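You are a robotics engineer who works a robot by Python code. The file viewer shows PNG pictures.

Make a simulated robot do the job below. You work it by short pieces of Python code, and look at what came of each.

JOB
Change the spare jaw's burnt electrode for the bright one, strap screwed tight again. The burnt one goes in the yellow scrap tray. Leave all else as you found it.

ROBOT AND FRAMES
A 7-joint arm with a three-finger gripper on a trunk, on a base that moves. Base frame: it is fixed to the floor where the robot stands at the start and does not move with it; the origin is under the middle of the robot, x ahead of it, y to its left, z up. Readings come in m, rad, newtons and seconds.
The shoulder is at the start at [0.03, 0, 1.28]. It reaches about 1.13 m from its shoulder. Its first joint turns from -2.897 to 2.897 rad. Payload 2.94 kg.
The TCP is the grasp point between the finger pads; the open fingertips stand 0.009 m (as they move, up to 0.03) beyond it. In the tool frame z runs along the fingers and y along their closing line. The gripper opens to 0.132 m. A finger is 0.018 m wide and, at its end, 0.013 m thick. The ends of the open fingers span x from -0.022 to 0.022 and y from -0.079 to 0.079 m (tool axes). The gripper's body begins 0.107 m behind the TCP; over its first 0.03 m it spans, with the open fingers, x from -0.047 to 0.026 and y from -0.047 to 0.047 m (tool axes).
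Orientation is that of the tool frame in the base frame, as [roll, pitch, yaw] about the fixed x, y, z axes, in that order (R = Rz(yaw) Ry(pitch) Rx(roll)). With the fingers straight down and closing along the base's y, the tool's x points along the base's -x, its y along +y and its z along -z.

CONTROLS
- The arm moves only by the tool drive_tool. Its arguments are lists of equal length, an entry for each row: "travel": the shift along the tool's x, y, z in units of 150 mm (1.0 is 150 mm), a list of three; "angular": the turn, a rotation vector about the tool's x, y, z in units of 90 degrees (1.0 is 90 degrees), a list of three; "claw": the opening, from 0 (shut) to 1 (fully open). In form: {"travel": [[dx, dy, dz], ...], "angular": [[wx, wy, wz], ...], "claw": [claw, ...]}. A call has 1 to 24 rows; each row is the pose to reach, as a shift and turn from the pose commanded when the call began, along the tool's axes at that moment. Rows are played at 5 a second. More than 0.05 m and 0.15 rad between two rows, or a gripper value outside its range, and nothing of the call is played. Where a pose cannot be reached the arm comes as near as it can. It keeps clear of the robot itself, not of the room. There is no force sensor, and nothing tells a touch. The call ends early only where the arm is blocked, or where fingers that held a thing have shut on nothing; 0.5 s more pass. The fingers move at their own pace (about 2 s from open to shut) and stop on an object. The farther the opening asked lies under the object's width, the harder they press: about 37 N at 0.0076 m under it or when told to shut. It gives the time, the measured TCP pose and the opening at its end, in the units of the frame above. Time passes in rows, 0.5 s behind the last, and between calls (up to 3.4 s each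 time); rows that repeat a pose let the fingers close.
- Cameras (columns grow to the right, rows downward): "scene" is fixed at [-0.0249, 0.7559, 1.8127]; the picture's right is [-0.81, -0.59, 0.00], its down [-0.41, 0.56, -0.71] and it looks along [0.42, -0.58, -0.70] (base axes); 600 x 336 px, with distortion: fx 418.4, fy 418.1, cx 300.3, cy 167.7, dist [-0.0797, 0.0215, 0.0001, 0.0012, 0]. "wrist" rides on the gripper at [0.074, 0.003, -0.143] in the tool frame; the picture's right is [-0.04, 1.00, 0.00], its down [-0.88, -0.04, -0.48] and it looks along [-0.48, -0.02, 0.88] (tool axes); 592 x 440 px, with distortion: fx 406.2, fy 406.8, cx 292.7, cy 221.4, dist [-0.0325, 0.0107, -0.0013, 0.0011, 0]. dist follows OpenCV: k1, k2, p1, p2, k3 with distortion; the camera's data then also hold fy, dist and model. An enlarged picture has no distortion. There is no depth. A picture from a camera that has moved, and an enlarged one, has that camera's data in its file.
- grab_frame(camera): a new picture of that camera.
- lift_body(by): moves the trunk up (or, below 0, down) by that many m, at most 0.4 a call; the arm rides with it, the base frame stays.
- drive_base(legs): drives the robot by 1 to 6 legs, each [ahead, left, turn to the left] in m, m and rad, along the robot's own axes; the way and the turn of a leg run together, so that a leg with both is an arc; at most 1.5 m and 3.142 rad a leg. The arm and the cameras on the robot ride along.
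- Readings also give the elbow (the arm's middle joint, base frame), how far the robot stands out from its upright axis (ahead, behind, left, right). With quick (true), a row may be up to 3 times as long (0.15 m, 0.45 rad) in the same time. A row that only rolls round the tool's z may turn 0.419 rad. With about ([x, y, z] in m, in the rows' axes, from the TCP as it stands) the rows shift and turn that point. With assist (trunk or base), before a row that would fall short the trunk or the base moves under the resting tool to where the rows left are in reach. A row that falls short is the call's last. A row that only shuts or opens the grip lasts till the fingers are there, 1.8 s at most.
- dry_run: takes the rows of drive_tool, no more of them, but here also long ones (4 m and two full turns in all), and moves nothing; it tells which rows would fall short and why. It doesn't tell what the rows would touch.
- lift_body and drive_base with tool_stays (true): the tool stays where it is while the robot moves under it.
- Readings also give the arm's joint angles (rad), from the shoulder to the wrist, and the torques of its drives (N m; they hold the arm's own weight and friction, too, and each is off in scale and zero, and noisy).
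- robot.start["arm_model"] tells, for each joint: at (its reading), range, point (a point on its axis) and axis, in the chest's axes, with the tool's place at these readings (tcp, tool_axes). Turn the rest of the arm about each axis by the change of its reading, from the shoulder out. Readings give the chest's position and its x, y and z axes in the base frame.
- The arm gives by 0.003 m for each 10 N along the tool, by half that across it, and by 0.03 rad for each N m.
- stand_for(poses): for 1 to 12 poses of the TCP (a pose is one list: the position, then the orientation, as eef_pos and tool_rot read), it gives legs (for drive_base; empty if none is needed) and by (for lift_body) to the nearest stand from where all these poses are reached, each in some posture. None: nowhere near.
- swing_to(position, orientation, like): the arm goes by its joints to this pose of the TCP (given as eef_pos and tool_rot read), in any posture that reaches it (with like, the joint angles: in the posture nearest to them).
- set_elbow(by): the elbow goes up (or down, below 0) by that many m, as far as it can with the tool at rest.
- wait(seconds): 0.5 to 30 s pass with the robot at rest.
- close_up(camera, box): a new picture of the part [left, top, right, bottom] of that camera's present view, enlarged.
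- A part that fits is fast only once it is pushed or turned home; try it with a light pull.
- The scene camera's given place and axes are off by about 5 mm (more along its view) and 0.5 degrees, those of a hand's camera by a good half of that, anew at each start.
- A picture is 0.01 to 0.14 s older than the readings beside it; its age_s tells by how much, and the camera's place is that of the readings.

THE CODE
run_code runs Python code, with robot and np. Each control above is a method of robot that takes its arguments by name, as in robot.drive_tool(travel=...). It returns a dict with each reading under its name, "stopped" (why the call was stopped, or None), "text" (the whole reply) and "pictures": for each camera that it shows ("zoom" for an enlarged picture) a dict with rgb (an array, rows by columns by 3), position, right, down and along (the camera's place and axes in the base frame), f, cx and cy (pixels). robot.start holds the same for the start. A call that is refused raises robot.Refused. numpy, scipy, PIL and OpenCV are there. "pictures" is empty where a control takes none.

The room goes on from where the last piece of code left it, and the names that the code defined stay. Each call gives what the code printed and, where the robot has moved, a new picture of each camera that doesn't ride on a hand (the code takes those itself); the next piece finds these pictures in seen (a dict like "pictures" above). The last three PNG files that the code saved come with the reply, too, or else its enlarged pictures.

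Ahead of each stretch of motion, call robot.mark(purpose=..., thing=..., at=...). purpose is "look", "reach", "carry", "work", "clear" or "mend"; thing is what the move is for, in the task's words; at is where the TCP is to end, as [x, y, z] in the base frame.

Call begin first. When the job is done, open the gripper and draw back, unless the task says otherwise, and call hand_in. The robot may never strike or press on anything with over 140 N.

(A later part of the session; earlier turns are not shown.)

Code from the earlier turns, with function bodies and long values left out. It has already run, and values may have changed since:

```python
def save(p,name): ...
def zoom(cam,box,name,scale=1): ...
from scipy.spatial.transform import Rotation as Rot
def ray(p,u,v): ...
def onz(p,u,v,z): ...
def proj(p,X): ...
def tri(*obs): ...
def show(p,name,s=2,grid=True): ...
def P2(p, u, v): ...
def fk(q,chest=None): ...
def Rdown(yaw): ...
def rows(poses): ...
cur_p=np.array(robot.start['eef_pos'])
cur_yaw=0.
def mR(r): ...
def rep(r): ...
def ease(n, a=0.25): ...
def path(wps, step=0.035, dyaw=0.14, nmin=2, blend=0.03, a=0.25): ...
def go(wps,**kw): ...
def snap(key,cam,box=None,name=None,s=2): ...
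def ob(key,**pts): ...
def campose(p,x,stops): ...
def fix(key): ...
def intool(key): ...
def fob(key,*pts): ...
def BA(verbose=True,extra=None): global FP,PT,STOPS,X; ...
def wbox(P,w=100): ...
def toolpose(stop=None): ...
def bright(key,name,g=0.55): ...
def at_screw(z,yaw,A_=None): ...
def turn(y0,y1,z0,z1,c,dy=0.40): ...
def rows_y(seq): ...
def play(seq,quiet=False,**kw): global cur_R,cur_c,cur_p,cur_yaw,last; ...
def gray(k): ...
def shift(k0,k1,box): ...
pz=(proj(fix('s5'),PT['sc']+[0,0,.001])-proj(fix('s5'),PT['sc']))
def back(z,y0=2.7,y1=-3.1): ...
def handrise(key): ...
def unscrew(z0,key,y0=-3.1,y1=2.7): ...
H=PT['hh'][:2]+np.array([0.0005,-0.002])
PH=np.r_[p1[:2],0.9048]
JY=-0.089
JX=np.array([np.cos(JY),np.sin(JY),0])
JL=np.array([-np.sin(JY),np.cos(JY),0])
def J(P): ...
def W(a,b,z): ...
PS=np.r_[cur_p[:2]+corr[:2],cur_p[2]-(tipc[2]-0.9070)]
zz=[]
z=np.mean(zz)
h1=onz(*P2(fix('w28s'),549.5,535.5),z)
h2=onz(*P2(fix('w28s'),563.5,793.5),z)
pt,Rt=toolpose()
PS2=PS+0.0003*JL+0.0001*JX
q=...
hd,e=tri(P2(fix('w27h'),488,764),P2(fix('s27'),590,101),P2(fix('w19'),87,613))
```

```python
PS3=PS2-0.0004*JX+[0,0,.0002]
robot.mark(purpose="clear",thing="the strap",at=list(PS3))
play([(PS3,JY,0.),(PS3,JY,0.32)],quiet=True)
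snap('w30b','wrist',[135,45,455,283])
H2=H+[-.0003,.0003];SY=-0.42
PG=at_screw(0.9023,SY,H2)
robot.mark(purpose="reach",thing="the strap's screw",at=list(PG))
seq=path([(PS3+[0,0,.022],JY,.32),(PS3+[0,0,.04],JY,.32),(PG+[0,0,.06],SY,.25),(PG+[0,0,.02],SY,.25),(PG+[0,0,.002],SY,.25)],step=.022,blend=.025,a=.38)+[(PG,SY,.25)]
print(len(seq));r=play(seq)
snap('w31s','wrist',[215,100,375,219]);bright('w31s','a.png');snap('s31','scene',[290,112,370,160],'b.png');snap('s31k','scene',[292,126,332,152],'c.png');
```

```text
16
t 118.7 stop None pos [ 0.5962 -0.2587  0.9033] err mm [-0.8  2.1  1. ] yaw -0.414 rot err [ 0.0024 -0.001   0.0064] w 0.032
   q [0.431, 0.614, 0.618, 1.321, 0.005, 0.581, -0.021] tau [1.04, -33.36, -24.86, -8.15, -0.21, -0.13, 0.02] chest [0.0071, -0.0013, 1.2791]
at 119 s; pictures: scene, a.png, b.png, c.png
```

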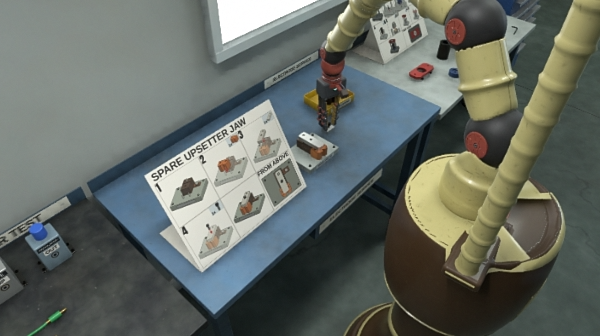

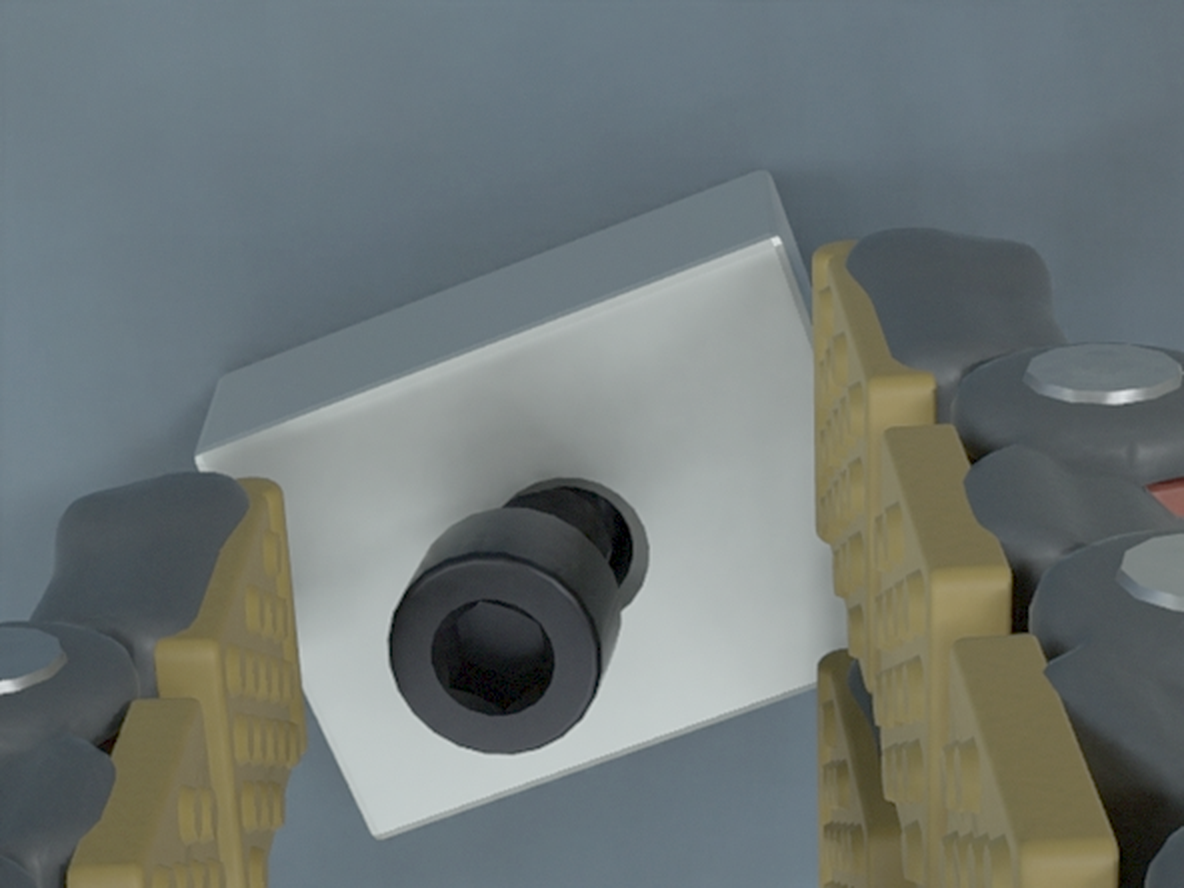

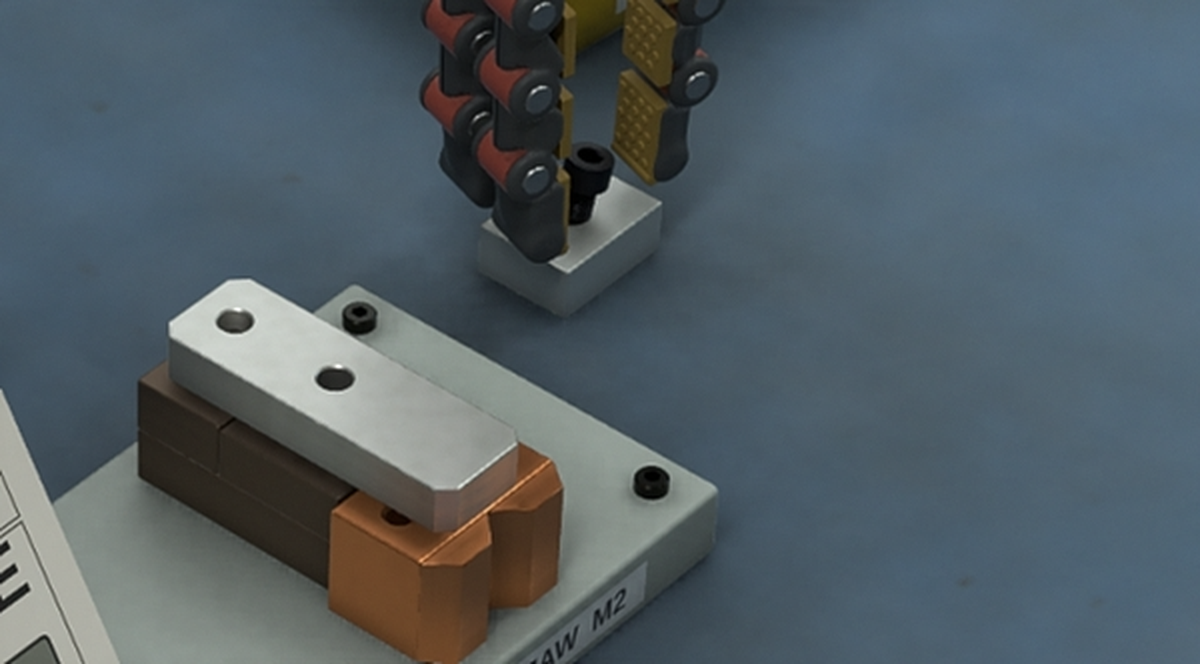

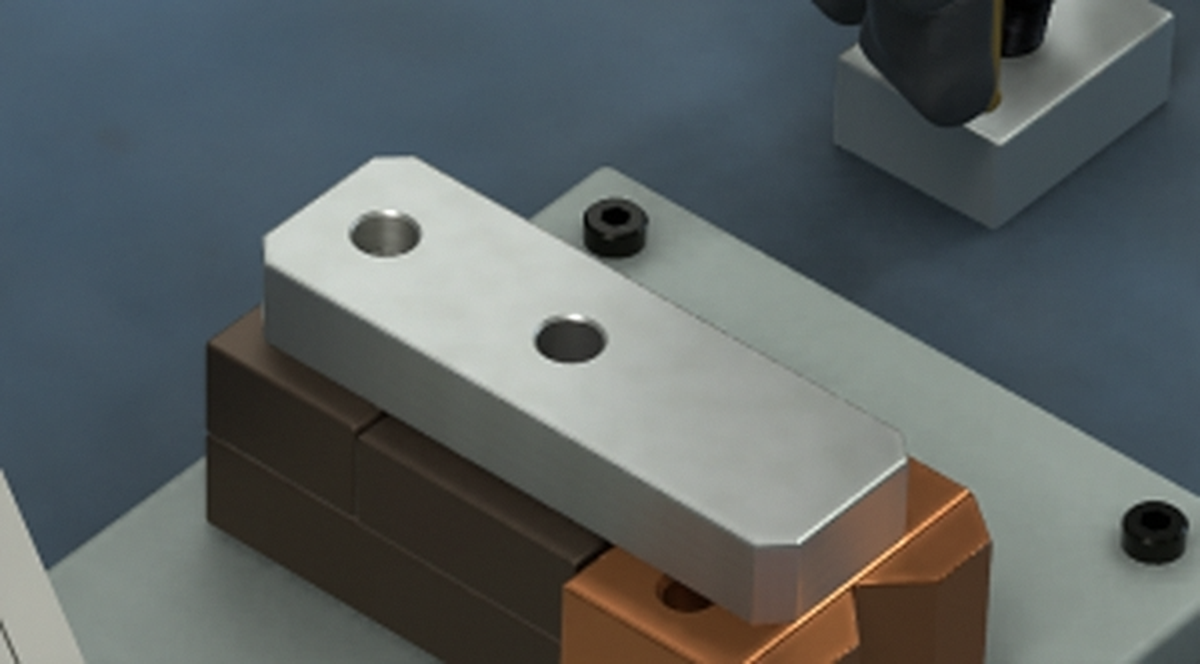

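```python
robot.mark(purpose="reach",thing="the strap's screw",at=list(PG))
r=play([(PG,SY,0.)])
snap('w32s','wrist',[215,100,375,219]);bright('w32s','a.png');snap('s32','scene',[298,108,358,142]);bright('s32','b.png',.7)
```

```text
t 119.9 stop None pos [ 0.5967 -0.2588  0.9033] err mm [-0.3  2.   1. ] yaw -0.423 rot err [ 0.0032  0.0008 -0.0026] w 0.0111
   q [0.431, 0.616, 0.618, 1.319, 0.007, 0.585, -0.014] tau [1.19, -32.39, -24.14, -8.48, -0.08, -0.03, -0.03] chest [0.0072, -0.0012, 1.2791]
at 120 s; pictures: scene, a.png, b.png
```

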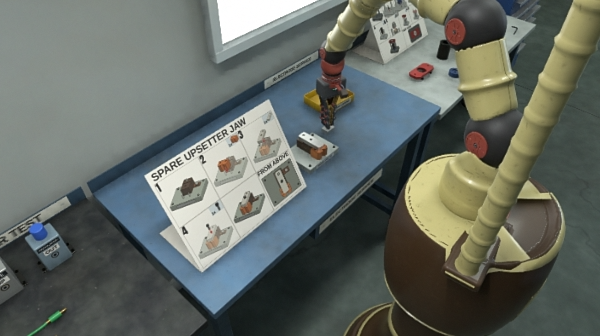

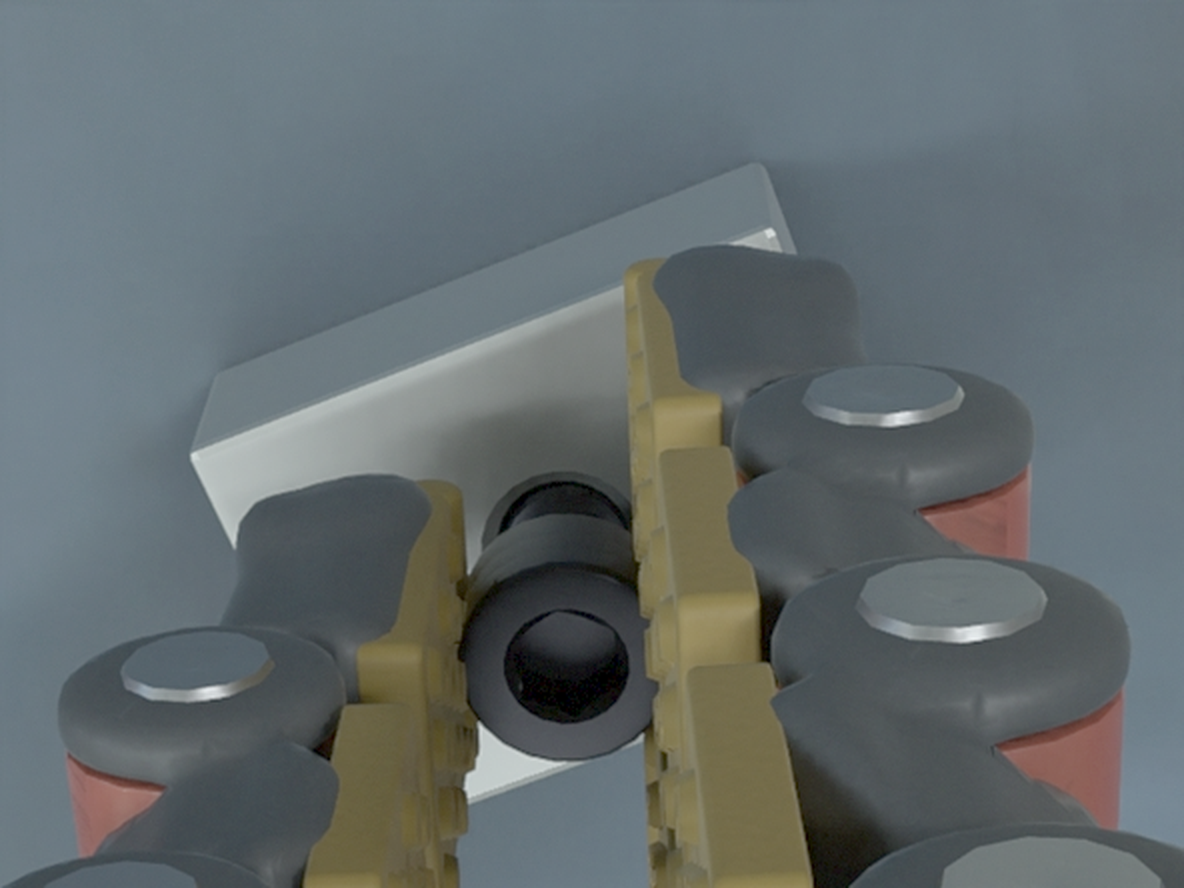

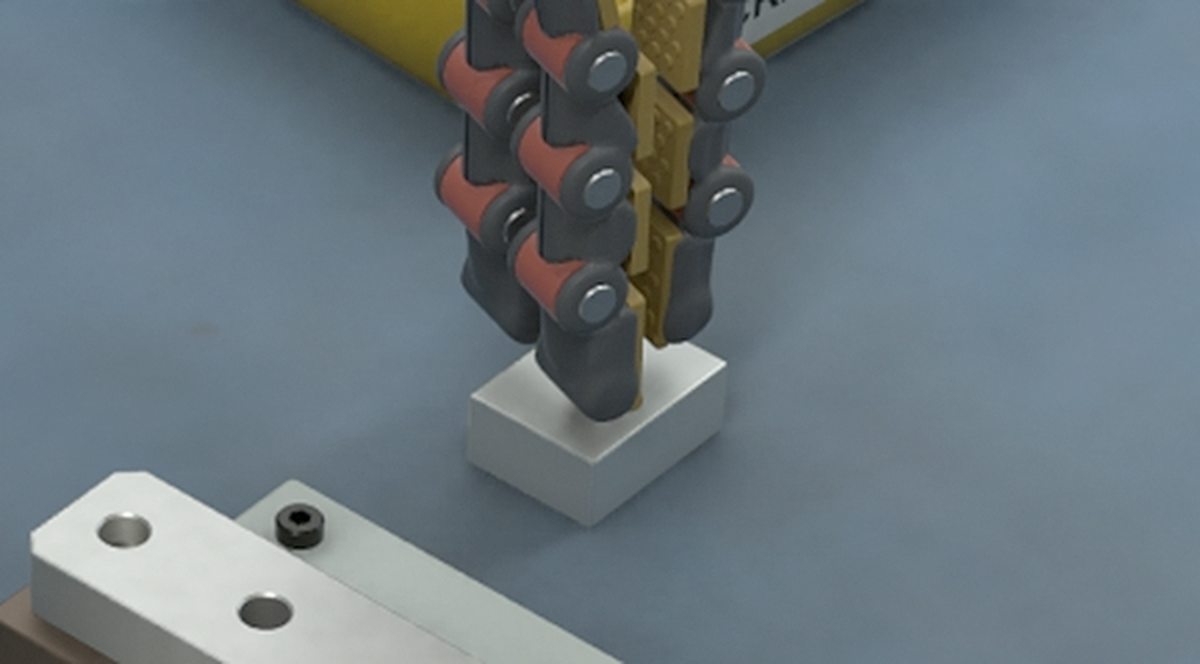

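```python
PA=at_screw(0.9700,2.7)
robot.mark(purpose="carry",thing="the strap's screw",at=list(at_screw(0.952,2.7)))
seq=path([(PG+[0,0,.018],SY,0),(PG+[0,0,.085],0.55,0),(PA+[0,0,.022],2.35,0),(PA,2.7,0)],step=.012,dyaw=.148,blend=.025,a=.1)
print(len(seq))
k=len(seq)-24
if k>0: k=max(k,3);play(seq[:k],quiet=True);seq=seq[k:]
r=play(seq)
snap('w33s','wrist',[215,90,375,209]);bright('w33s','a.png');snap('s33','scene',[290,114,340,142]);bright('s33','b.png',.7);snap('w33','wrist',name='c.png');
```

```text
25
t 126.6 stop None pos [ 0.5746 -0.1155  0.9713] err mm [-0.3  1.4  1.3] yaw 2.697 rot err [ 0.0012  0.0039 -0.0034] w 0.0111
   q [0.211, 0.368, 0.66, 1.543, 0.002, 0.569, -2.908] tau [0.74, -28.13, -23.21, -7.84, -0.19, -0.11, 0.12] chest [0.0062, -0.0004, 1.2786]
at 127 s; pictures: scene, a.png, b.png, c.png
```

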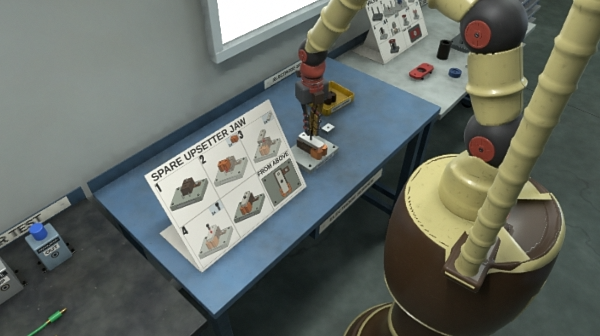

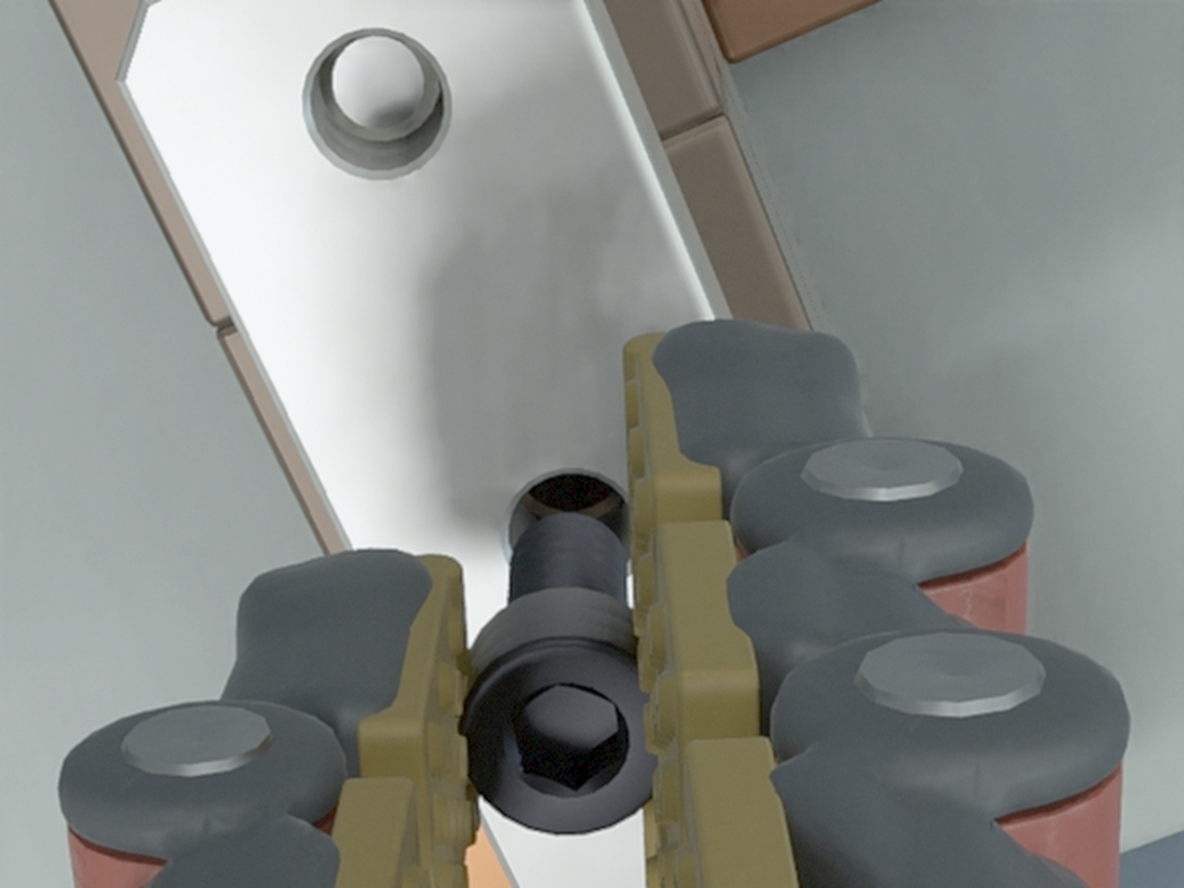

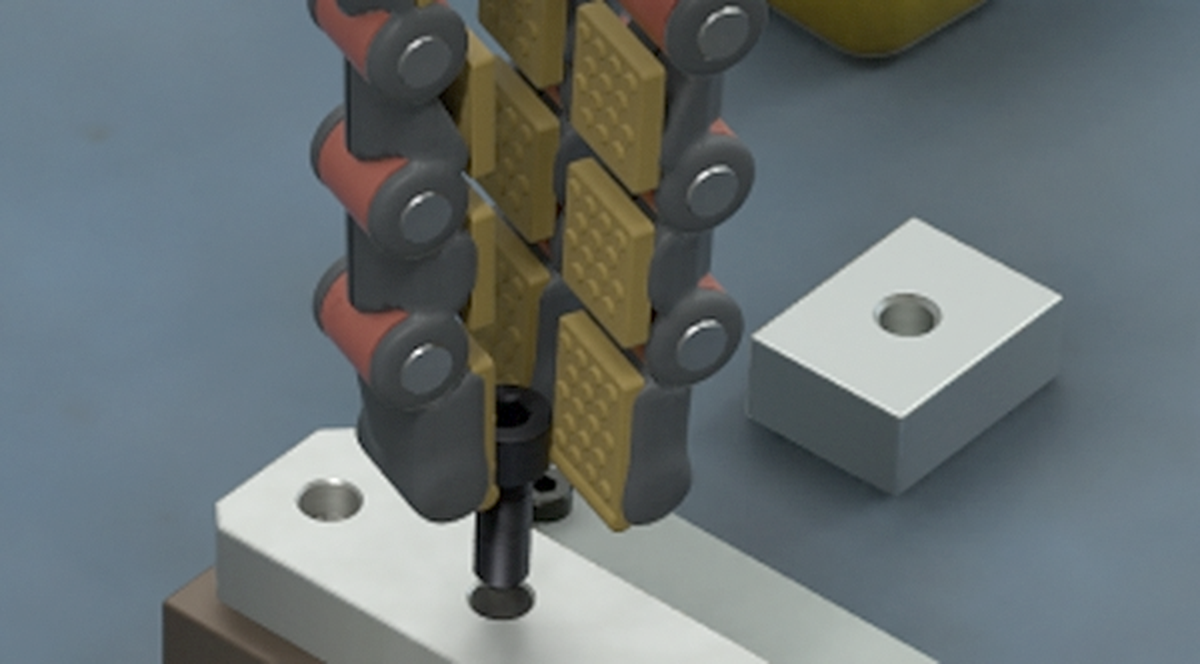

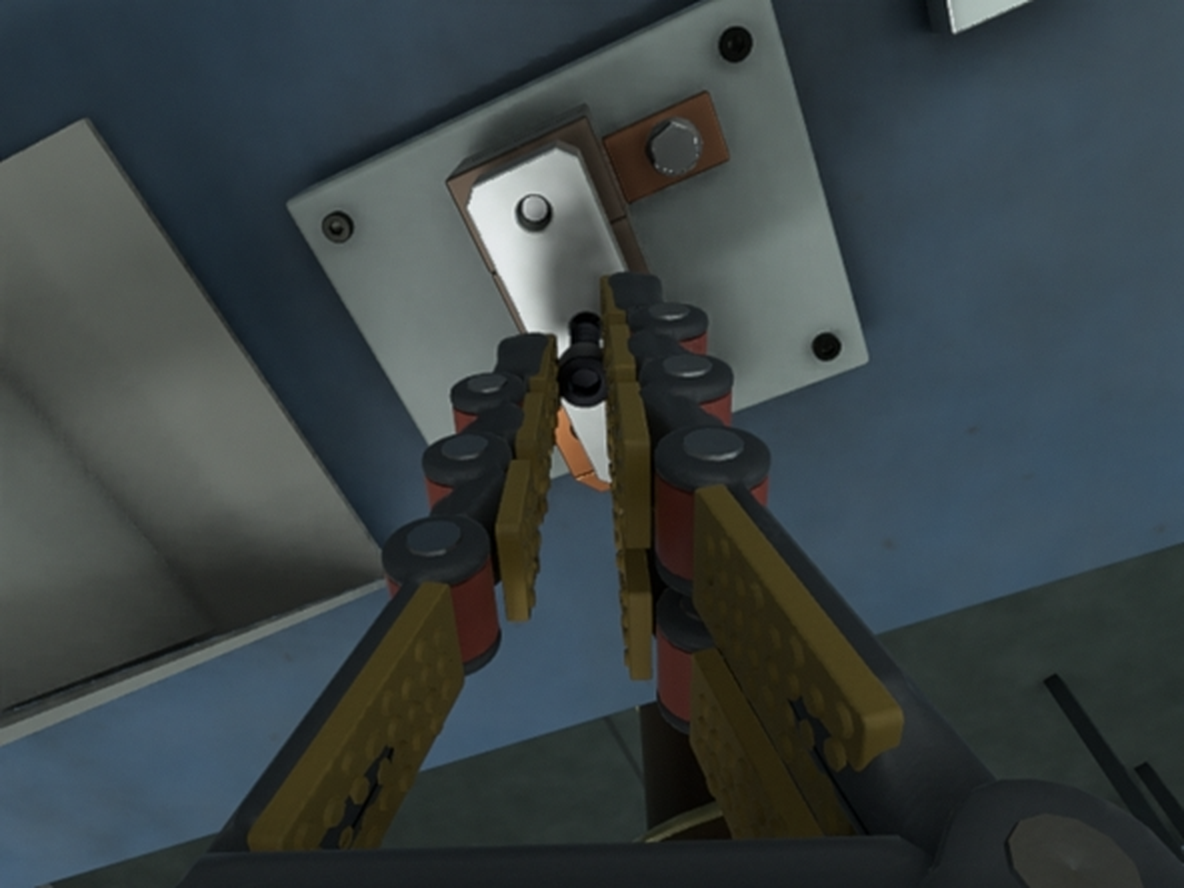

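```python
ob('w33',bFL=(337,228),bFR=(736,45),bNR=(827,348));ob('w33s',pin=(378,82),sh2=(377.5,104));ob('s33',sh2=(330,498))
BA(False)
tip,e=tri(P2(fix('s33'),502,573),P2(fix('w33s'),569,562));print(J(tip),e)
hd,e=tri(P2(fix('s33'),510,410),P2(fix('w33s'),567,739));print(J(hd),e)
ho,e=tri(P2(fix('s33'),501,598),P2(fix('w33s'),573,531));print(J(ho),e)
print(J(PT['th']),J(PT['sc']),J(PT['sh2']))
pt,Rt=toolpose();print('in tool',Rt.T@(hd-pt),Rt.T@(tip-pt),'tcp',pt,cur_p)
```

```text
[-0.0005  0.0001  0.922 ] [0.0, 0.0]
[-0.0006 -0.0001  0.9512] [0.0002, 0.0002]
[-0.0002 -0.0002  0.9171] [0.0, 0.0]
[ 0.0001 -0.0001  0.9022] [0.     0.     0.9251] [ 0.0317 -0.0002  0.9177]
in tool [-0.0003  0.001   0.0204] [-0.0001  0.0007  0.0496] tcp [ 0.5744 -0.1154  0.9716] [ 0.5749 -0.1169  0.97  ]
at 127 s; pictures: none, as the robot has not moved
```

```python
OFF=np.array([-0.0001,0.0009,0])
p1=cur_p+0.0005*JX-0.0002*JL
A=(p1+Rdown(2.7)@OFF)[:2];print(A)
robot.mark(purpose="carry",thing="the strap's screw",at=list(at_screw(0.9487,2.7)))
r=play([(at_screw(z,2.7),2.7,0.) for z in (.968,.9655,.963,.959,.955,.952,.950,.9487)])
snap('w34s','wrist',[215,100,375,219]);bright('w34s','a.png');snap('s34','scene',[285,118,345,152]);bright('s34','b.png',.7)
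print(handrise('34'),1000*(cur_p[2]-.9484))
```

```text
[ 0.5749 -0.1179]
t 128.2 stop None pos [ 0.5755 -0.1158  0.9522] err mm [0.1 1.4 3.5] yaw 2.697 rot err [-0.0006  0.0047 -0.0034] w 0.0111
   q [0.209, 0.4, 0.674, 1.527, 0.0, 0.541, -2.906] tau [0.89, -26.07, -22.12, -7.55, -0.14, -0.17, -0.02] chest [0.0064, -0.0007, 1.2786]
2.8254664851859013 0.29999999999996696
at 128 s; pictures: scene, a.png, b.png
```

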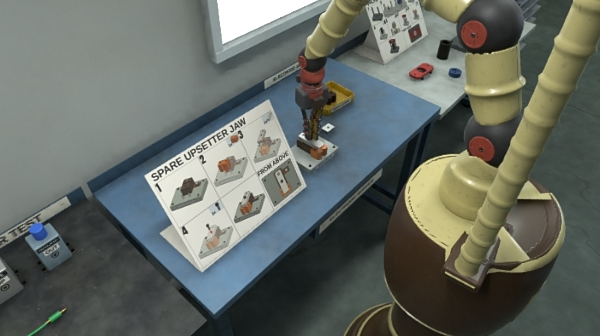

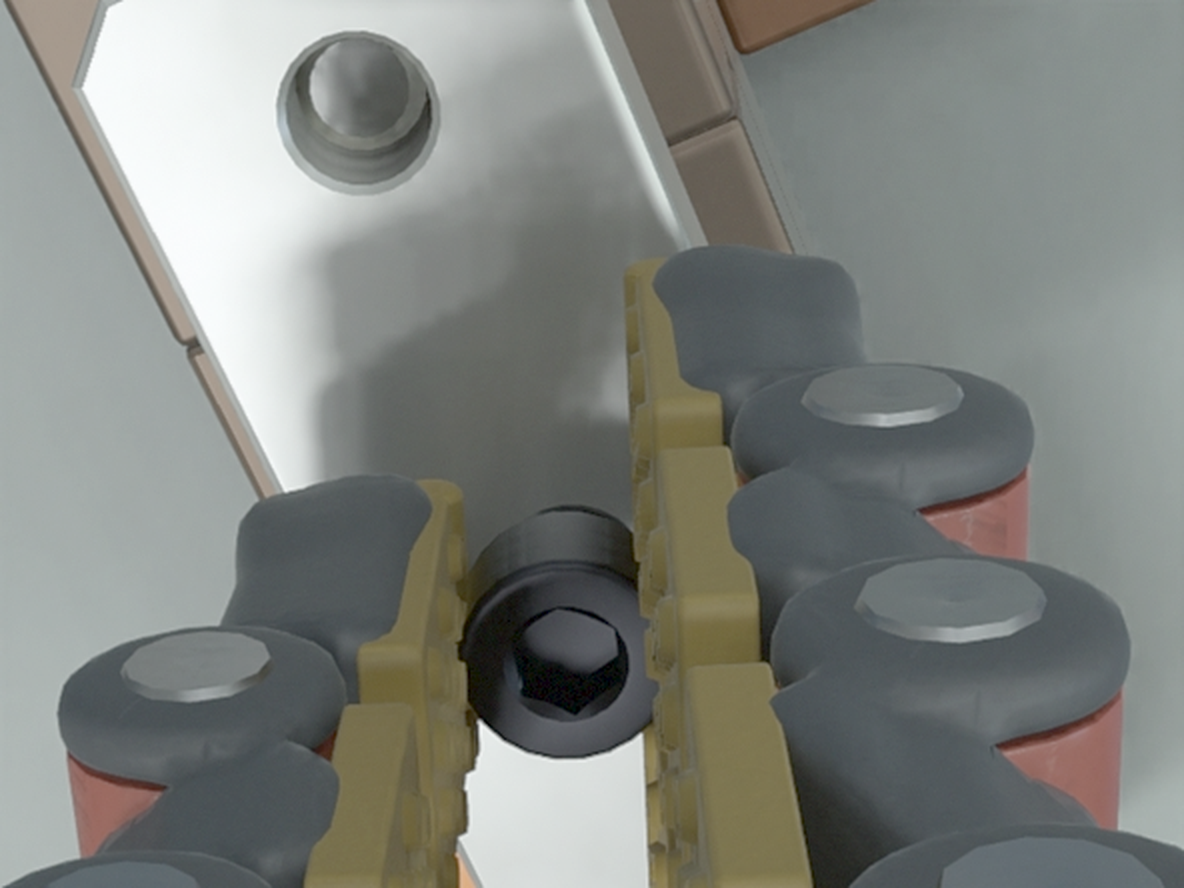

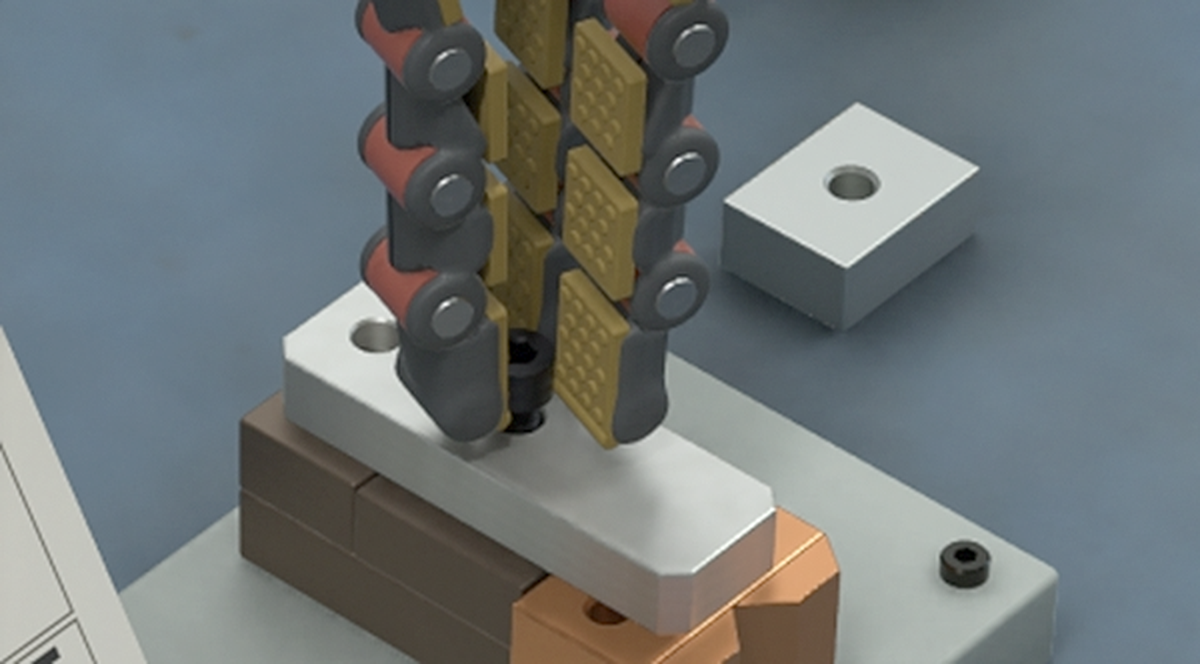

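```python
def look(key,show_=True):
    snap('w'+key+'s','wrist',[215,100,375,219]);snap('s'+key,'scene',[285,118,345,152]);snap('w'+key,'wrist')
    if show_: bright('w'+key+'s','a.png');bright('s'+key,'b.png',.7)
robot.mark(purpose="work",thing="the strap's screw",at=list(at_screw(0.9480,-3.1)))
r=play(turn(2.7,-3.1,0.9487,0.9480,0.0))
look('35')
```

```text
t 131.8 stop None pos [ 0.5746 -0.1137  0.9508] err mm [-0.4  3.3  2.8] yaw -3.096 rot err [0.0024 0.0051 0.0044] w 0.0111
   q [0.211, 0.403, 0.674, 1.524, 0.005, 0.541, 2.88] tau [2.18, -26.62, -22.74, -7.87, -0.37, -0.44, -0.14] chest [0.0058, -0.0002, 1.2786]
at 132 s; pictures: scene, a.png, b.png
```

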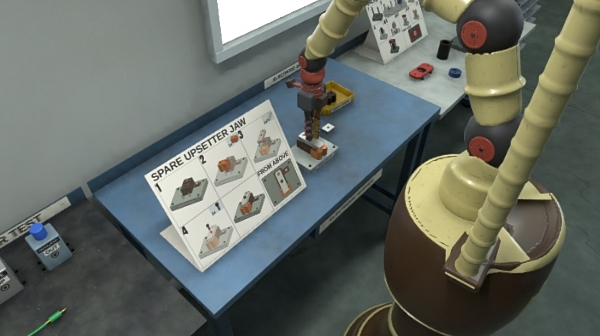

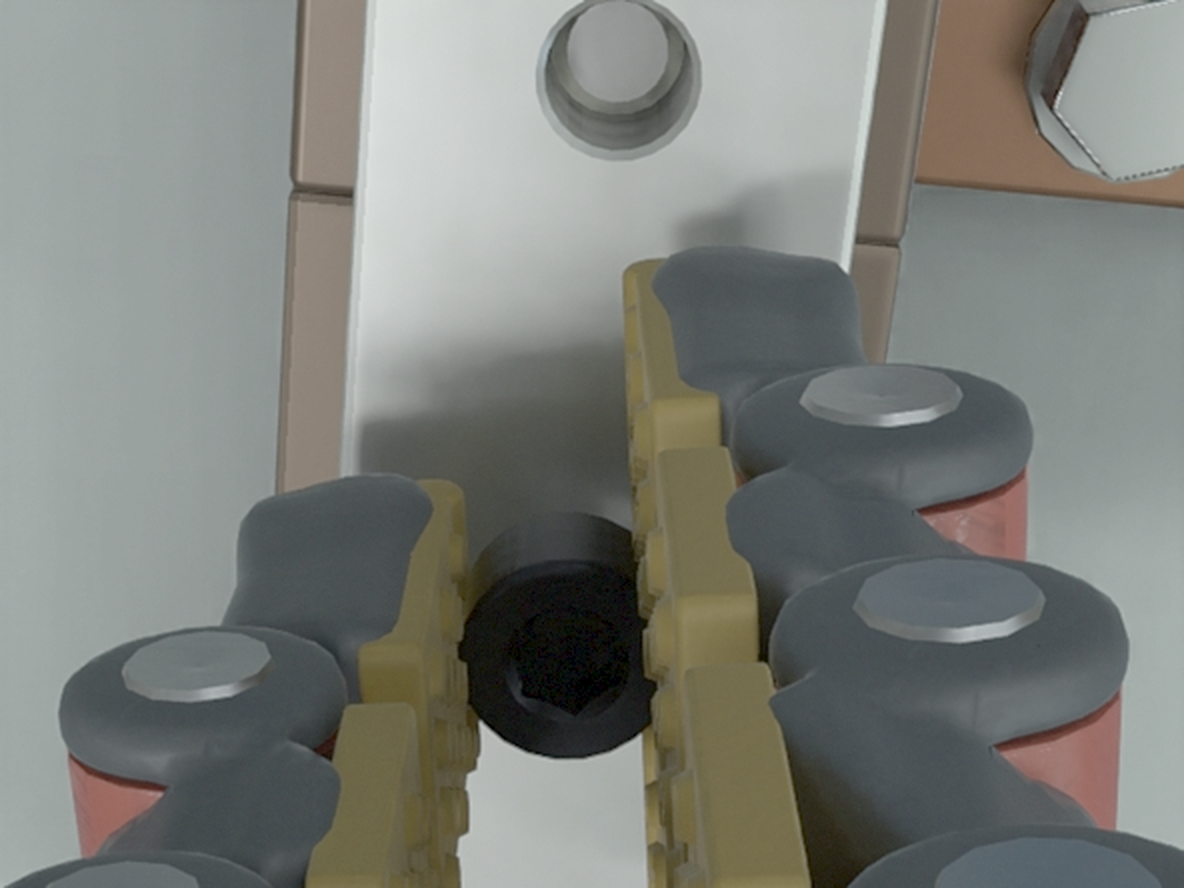

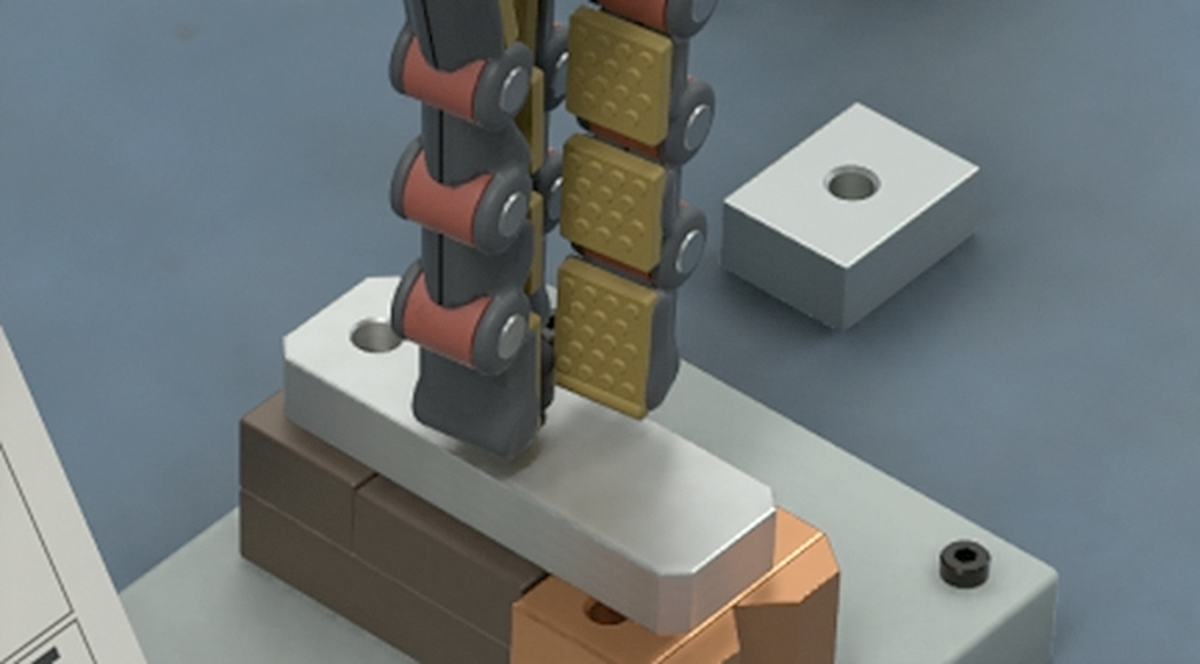

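```python
A=np.array([0.5746,-0.1179]);OFF=np.array([0,0.0011,0])
back(0.9500,-3.1,2.7)
look('36')
```

```text
t 136.0 stop None pos [ 0.5742 -0.1148  0.9529] err mm [-0.9  2.1  2.9] yaw 2.703 rot err [0.0012 0.0039 0.0026] w 0.0209
   q [0.211, 0.4, 0.672, 1.529, 0.0, 0.538, -2.915] tau [0.82, -27.89, -23.57, -7.39, -0.24, 0.04, -0.01] chest [0.0062, -0.0004, 1.2786]
at 136 s; pictures: scene, a.png, b.png
```

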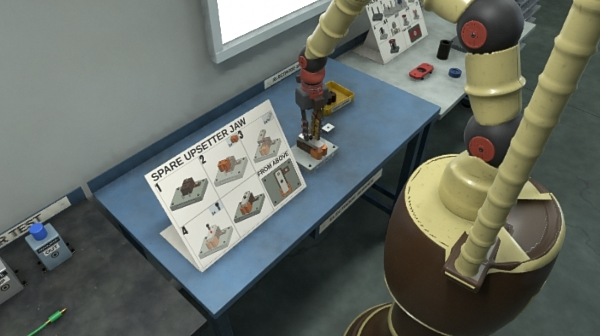

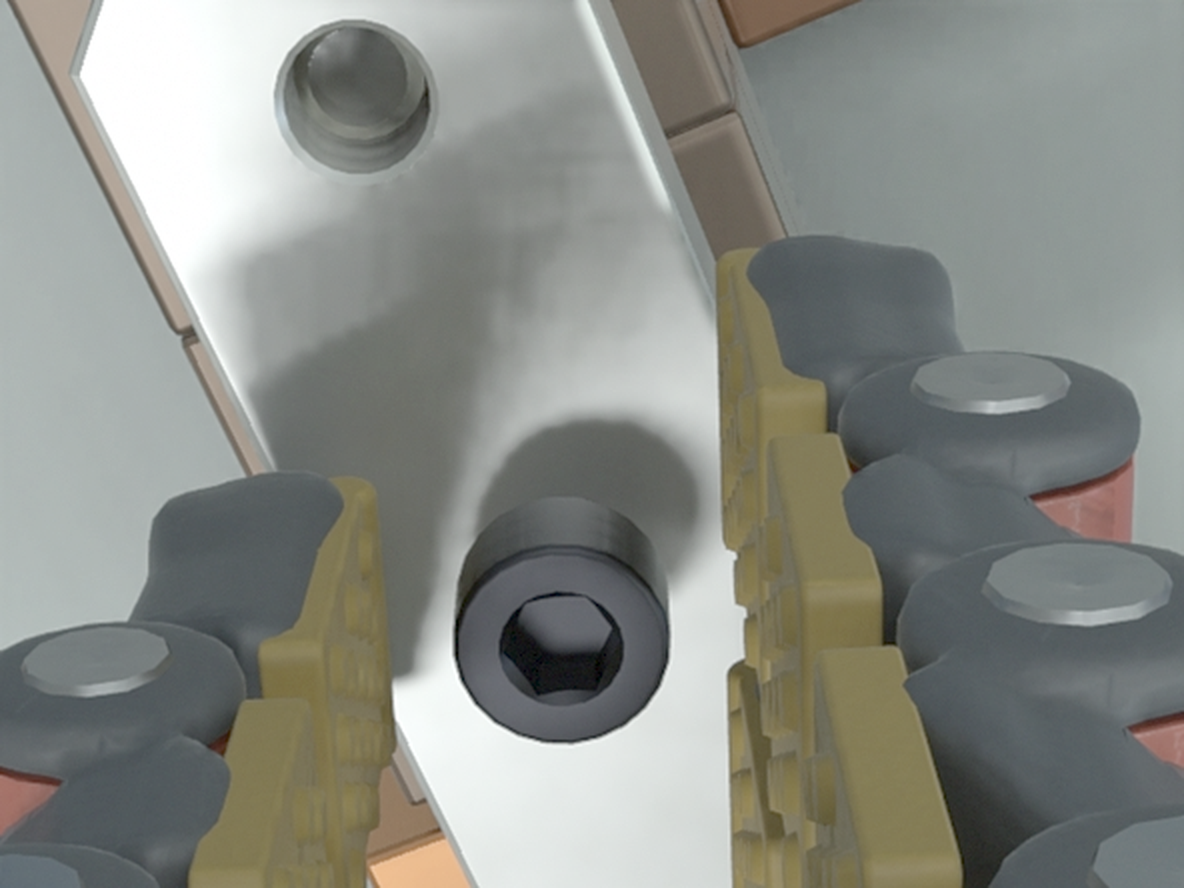

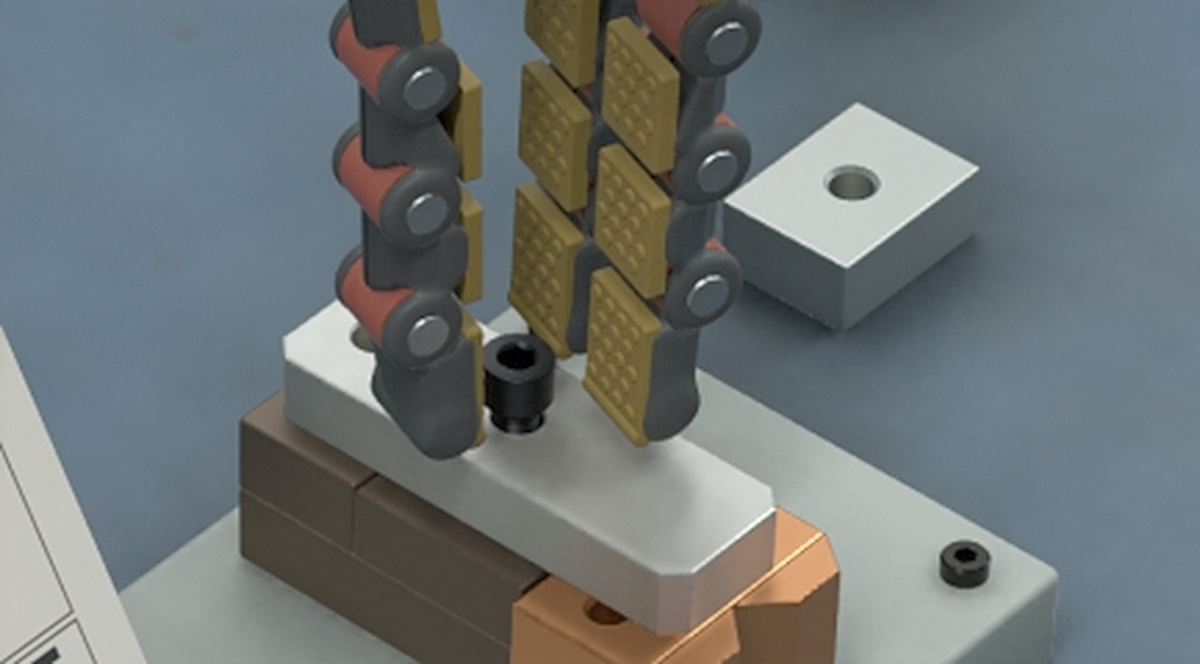

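```python
v0=proj(fix('s36'),PT['sc']);print(2*v0+.5)
h36=((356+.5)/2-.5-v0[1])/pz[1];print('height',h36)
def head_h(key): return h36+shift('s36','s'+key,(486,336,552,384))[0][1]/pz[1]
def screw_in(key,znext,y0=2.7,y1=-3.1,ynext=2.7):
    z0=cur_p[2]
    seq=turn(y0,y1,z0,z0-.0013,0.0)
    robot.mark(purpose="work",thing="the strap's screw",at=list(seq[-1][0]))
    r=play([(cur_p,cur_yaw,0.0)]+seq)
    look(key+'e',False)
    if r['stopped']: return
    back(znext,y1,ynext);look(key);h=head_h(key);print('head height',h);return h
h=screw_in('37',0.9487)
if h is not None and h<h36-0.7:
    h=screw_in('38',0.9475)
```

```text
[517.3061 379.1283]
height 5.098999790785795
t 140.7 stop None pos [ 0.5748 -0.1145  0.9496] err mm [0.2 2.3 0.9] yaw -3.105 rot err [-0.0055 -0.0012 -0.0046] w 0.0111
   q [0.209, 0.401, 0.674, 1.532, -0.003, 0.529, 2.897] tau [1.01, -28.42, -22.83, -6.96, -0.16, 0.42, -0.07] chest [0.0066, -0.0003, 1.2786]
t 144.9 stop None pos [ 0.5748 -0.1154  0.9497] err mm [-0.3  1.5  1. ] yaw 2.705 rot err [ 0.001  -0.0016  0.0046] w 0.0213
   q [0.211, 0.405, 0.667, 1.536, 0.003, 0.531, -2.916] tau [1.28, -28.28, -22.76, -7.52, -0.11, -0.13, -0.04] chest [0.0062, -0.0004, 1.2786]
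head height 3.9225683389710015
t 149.6 stop None pos [ 0.5742 -0.1159  0.9488] err mm [-0.4  0.9  1.4] yaw -3.100 rot err [ 0.0006 -0.001   0.0004] w 0.0109
   q [0.211, 0.407, 0.665, 1.538, 0.003, 0.527, 2.887] tau [2.61, -26.67, -22.93, -7.45, -0.21, -0.02, -0.07] chest [0.006, 0.0, 1.2786]
t 153.8 stop None pos [ 0.5751 -0.1147  0.9482] err mm [0.  2.2 0.7] yaw 2.705 rot err [ 0.0014 -0.0007  0.0046] w 0.0212
   q [0.211, 0.408, 0.665, 1.534, 0.007, 0.529, -2.92] tau [1.74, -28.78, -23.05, -7.6, -0.09, -0.16, -0.01] chest [0.0063, -0.0004, 1.2786]
head height 2.79929252801955
at 154 s; pictures: scene, a.png, b.png
```

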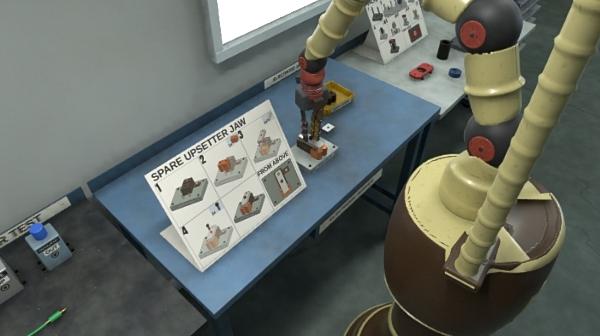

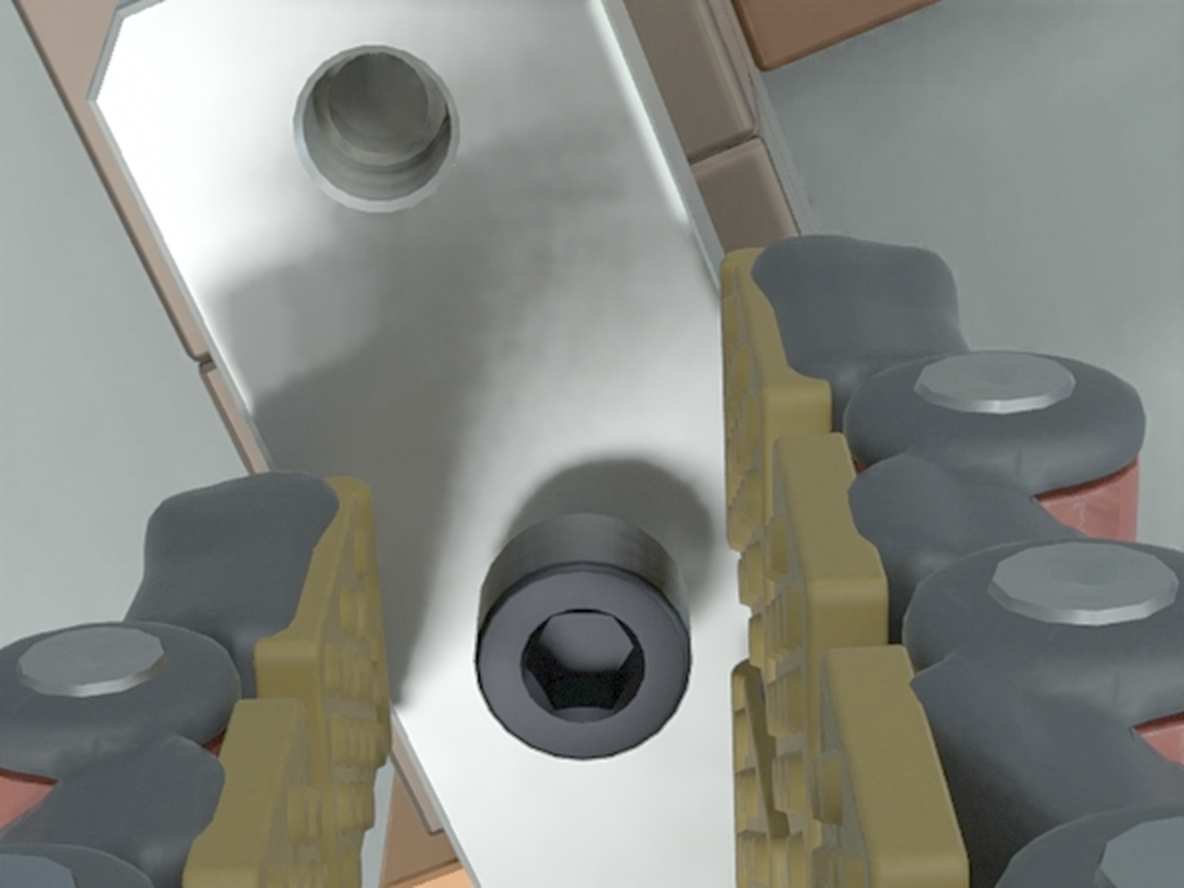

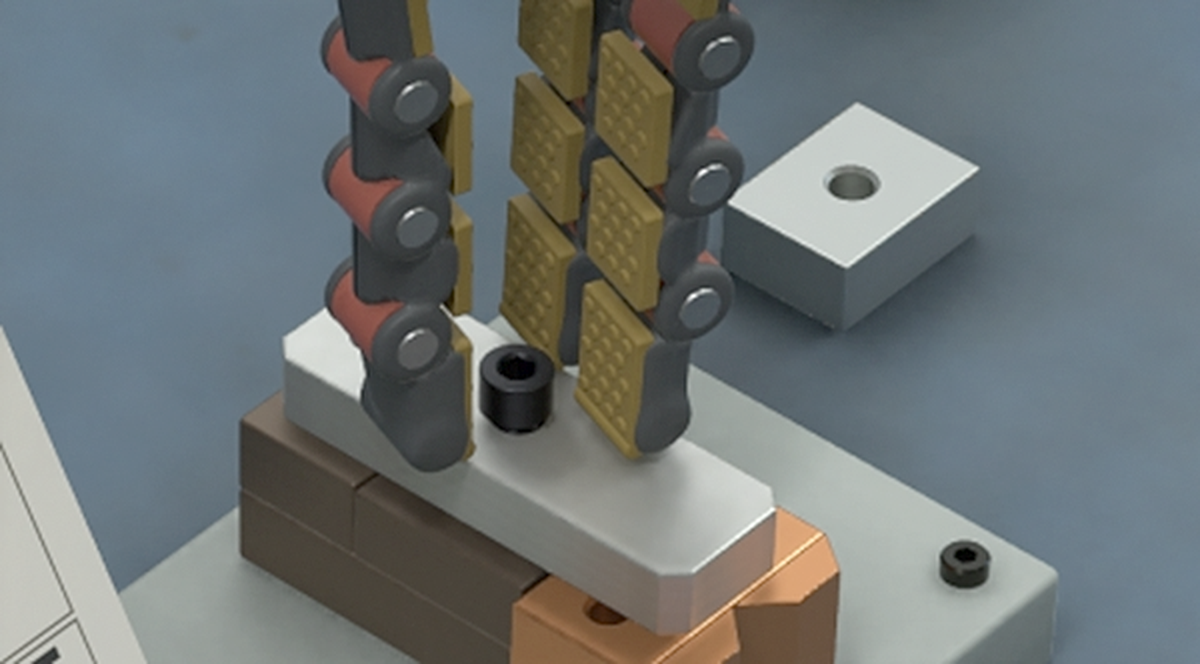

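```python
A=np.array([0.5745,-0.1180])
h=screw_in('39',0.9471)
if h is not None and 1.3<h<2.0:
    h=screw_in('40',0.9465)
```

```text
t 158.5 stop None pos [ 0.5737 -0.1153  0.949 ] err mm [-0.8  1.6  2.8] yaw -3.101 rot err [-0.0026  0.0009 -0.0006] w 0.0112
   q [0.208, 0.408, 0.668, 1.534, -0.005, 0.527, 2.899] tau [0.93, -28.49, -23.53, -7.24, -0.04, 0.26, -0.16] chest [0.0065, -0.0003, 1.2786]
t 162.8 stop None pos [ 0.5737 -0.1143  0.9483] err mm [-1.3  2.7  1.2] yaw 2.706 rot err [-0.0037  0.0006  0.0056] w 0.0212
   q [0.208, 0.407, 0.668, 1.532, -0.007, 0.531, -2.908] tau [0.96, -28.74, -23.28, -7.75, -0.02, 0.05, -0.02] chest [0.0063, -0.0004, 1.2786]
head height 1.6216185618988361
t 167.6 stop None pos [ 0.575  -0.1149  0.9467] err mm [0.5 2.  0.9] yaw -3.104 rot err [-0.0015 -0.0021 -0.0036] w 0.0112
   q [0.209, 0.405, 0.674, 1.534, -0.002, 0.522, 2.894] tau [1.36, -27.35, -22.8, -7.39, -0.06, 0.55, -0.06] chest [0.0067, -0.0001, 1.2782]
t 171.9 stop None pos [ 0.5744 -0.1155  0.9473] err mm [-0.6  1.5  0.8] yaw 2.707 rot err [-0.0068  0.001   0.0066] w 0.0206
   q [0.208, 0.407, 0.67, 1.532, -0.007, 0.527, -2.906] tau [0.33, -27.85, -23.79, -8.31, -0.07, 0.06, 0.0] chest [0.0062, -0.0009, 1.2785]
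head height 0.5362265855848376
at 172 s; pictures: scene, a.png, b.png
```

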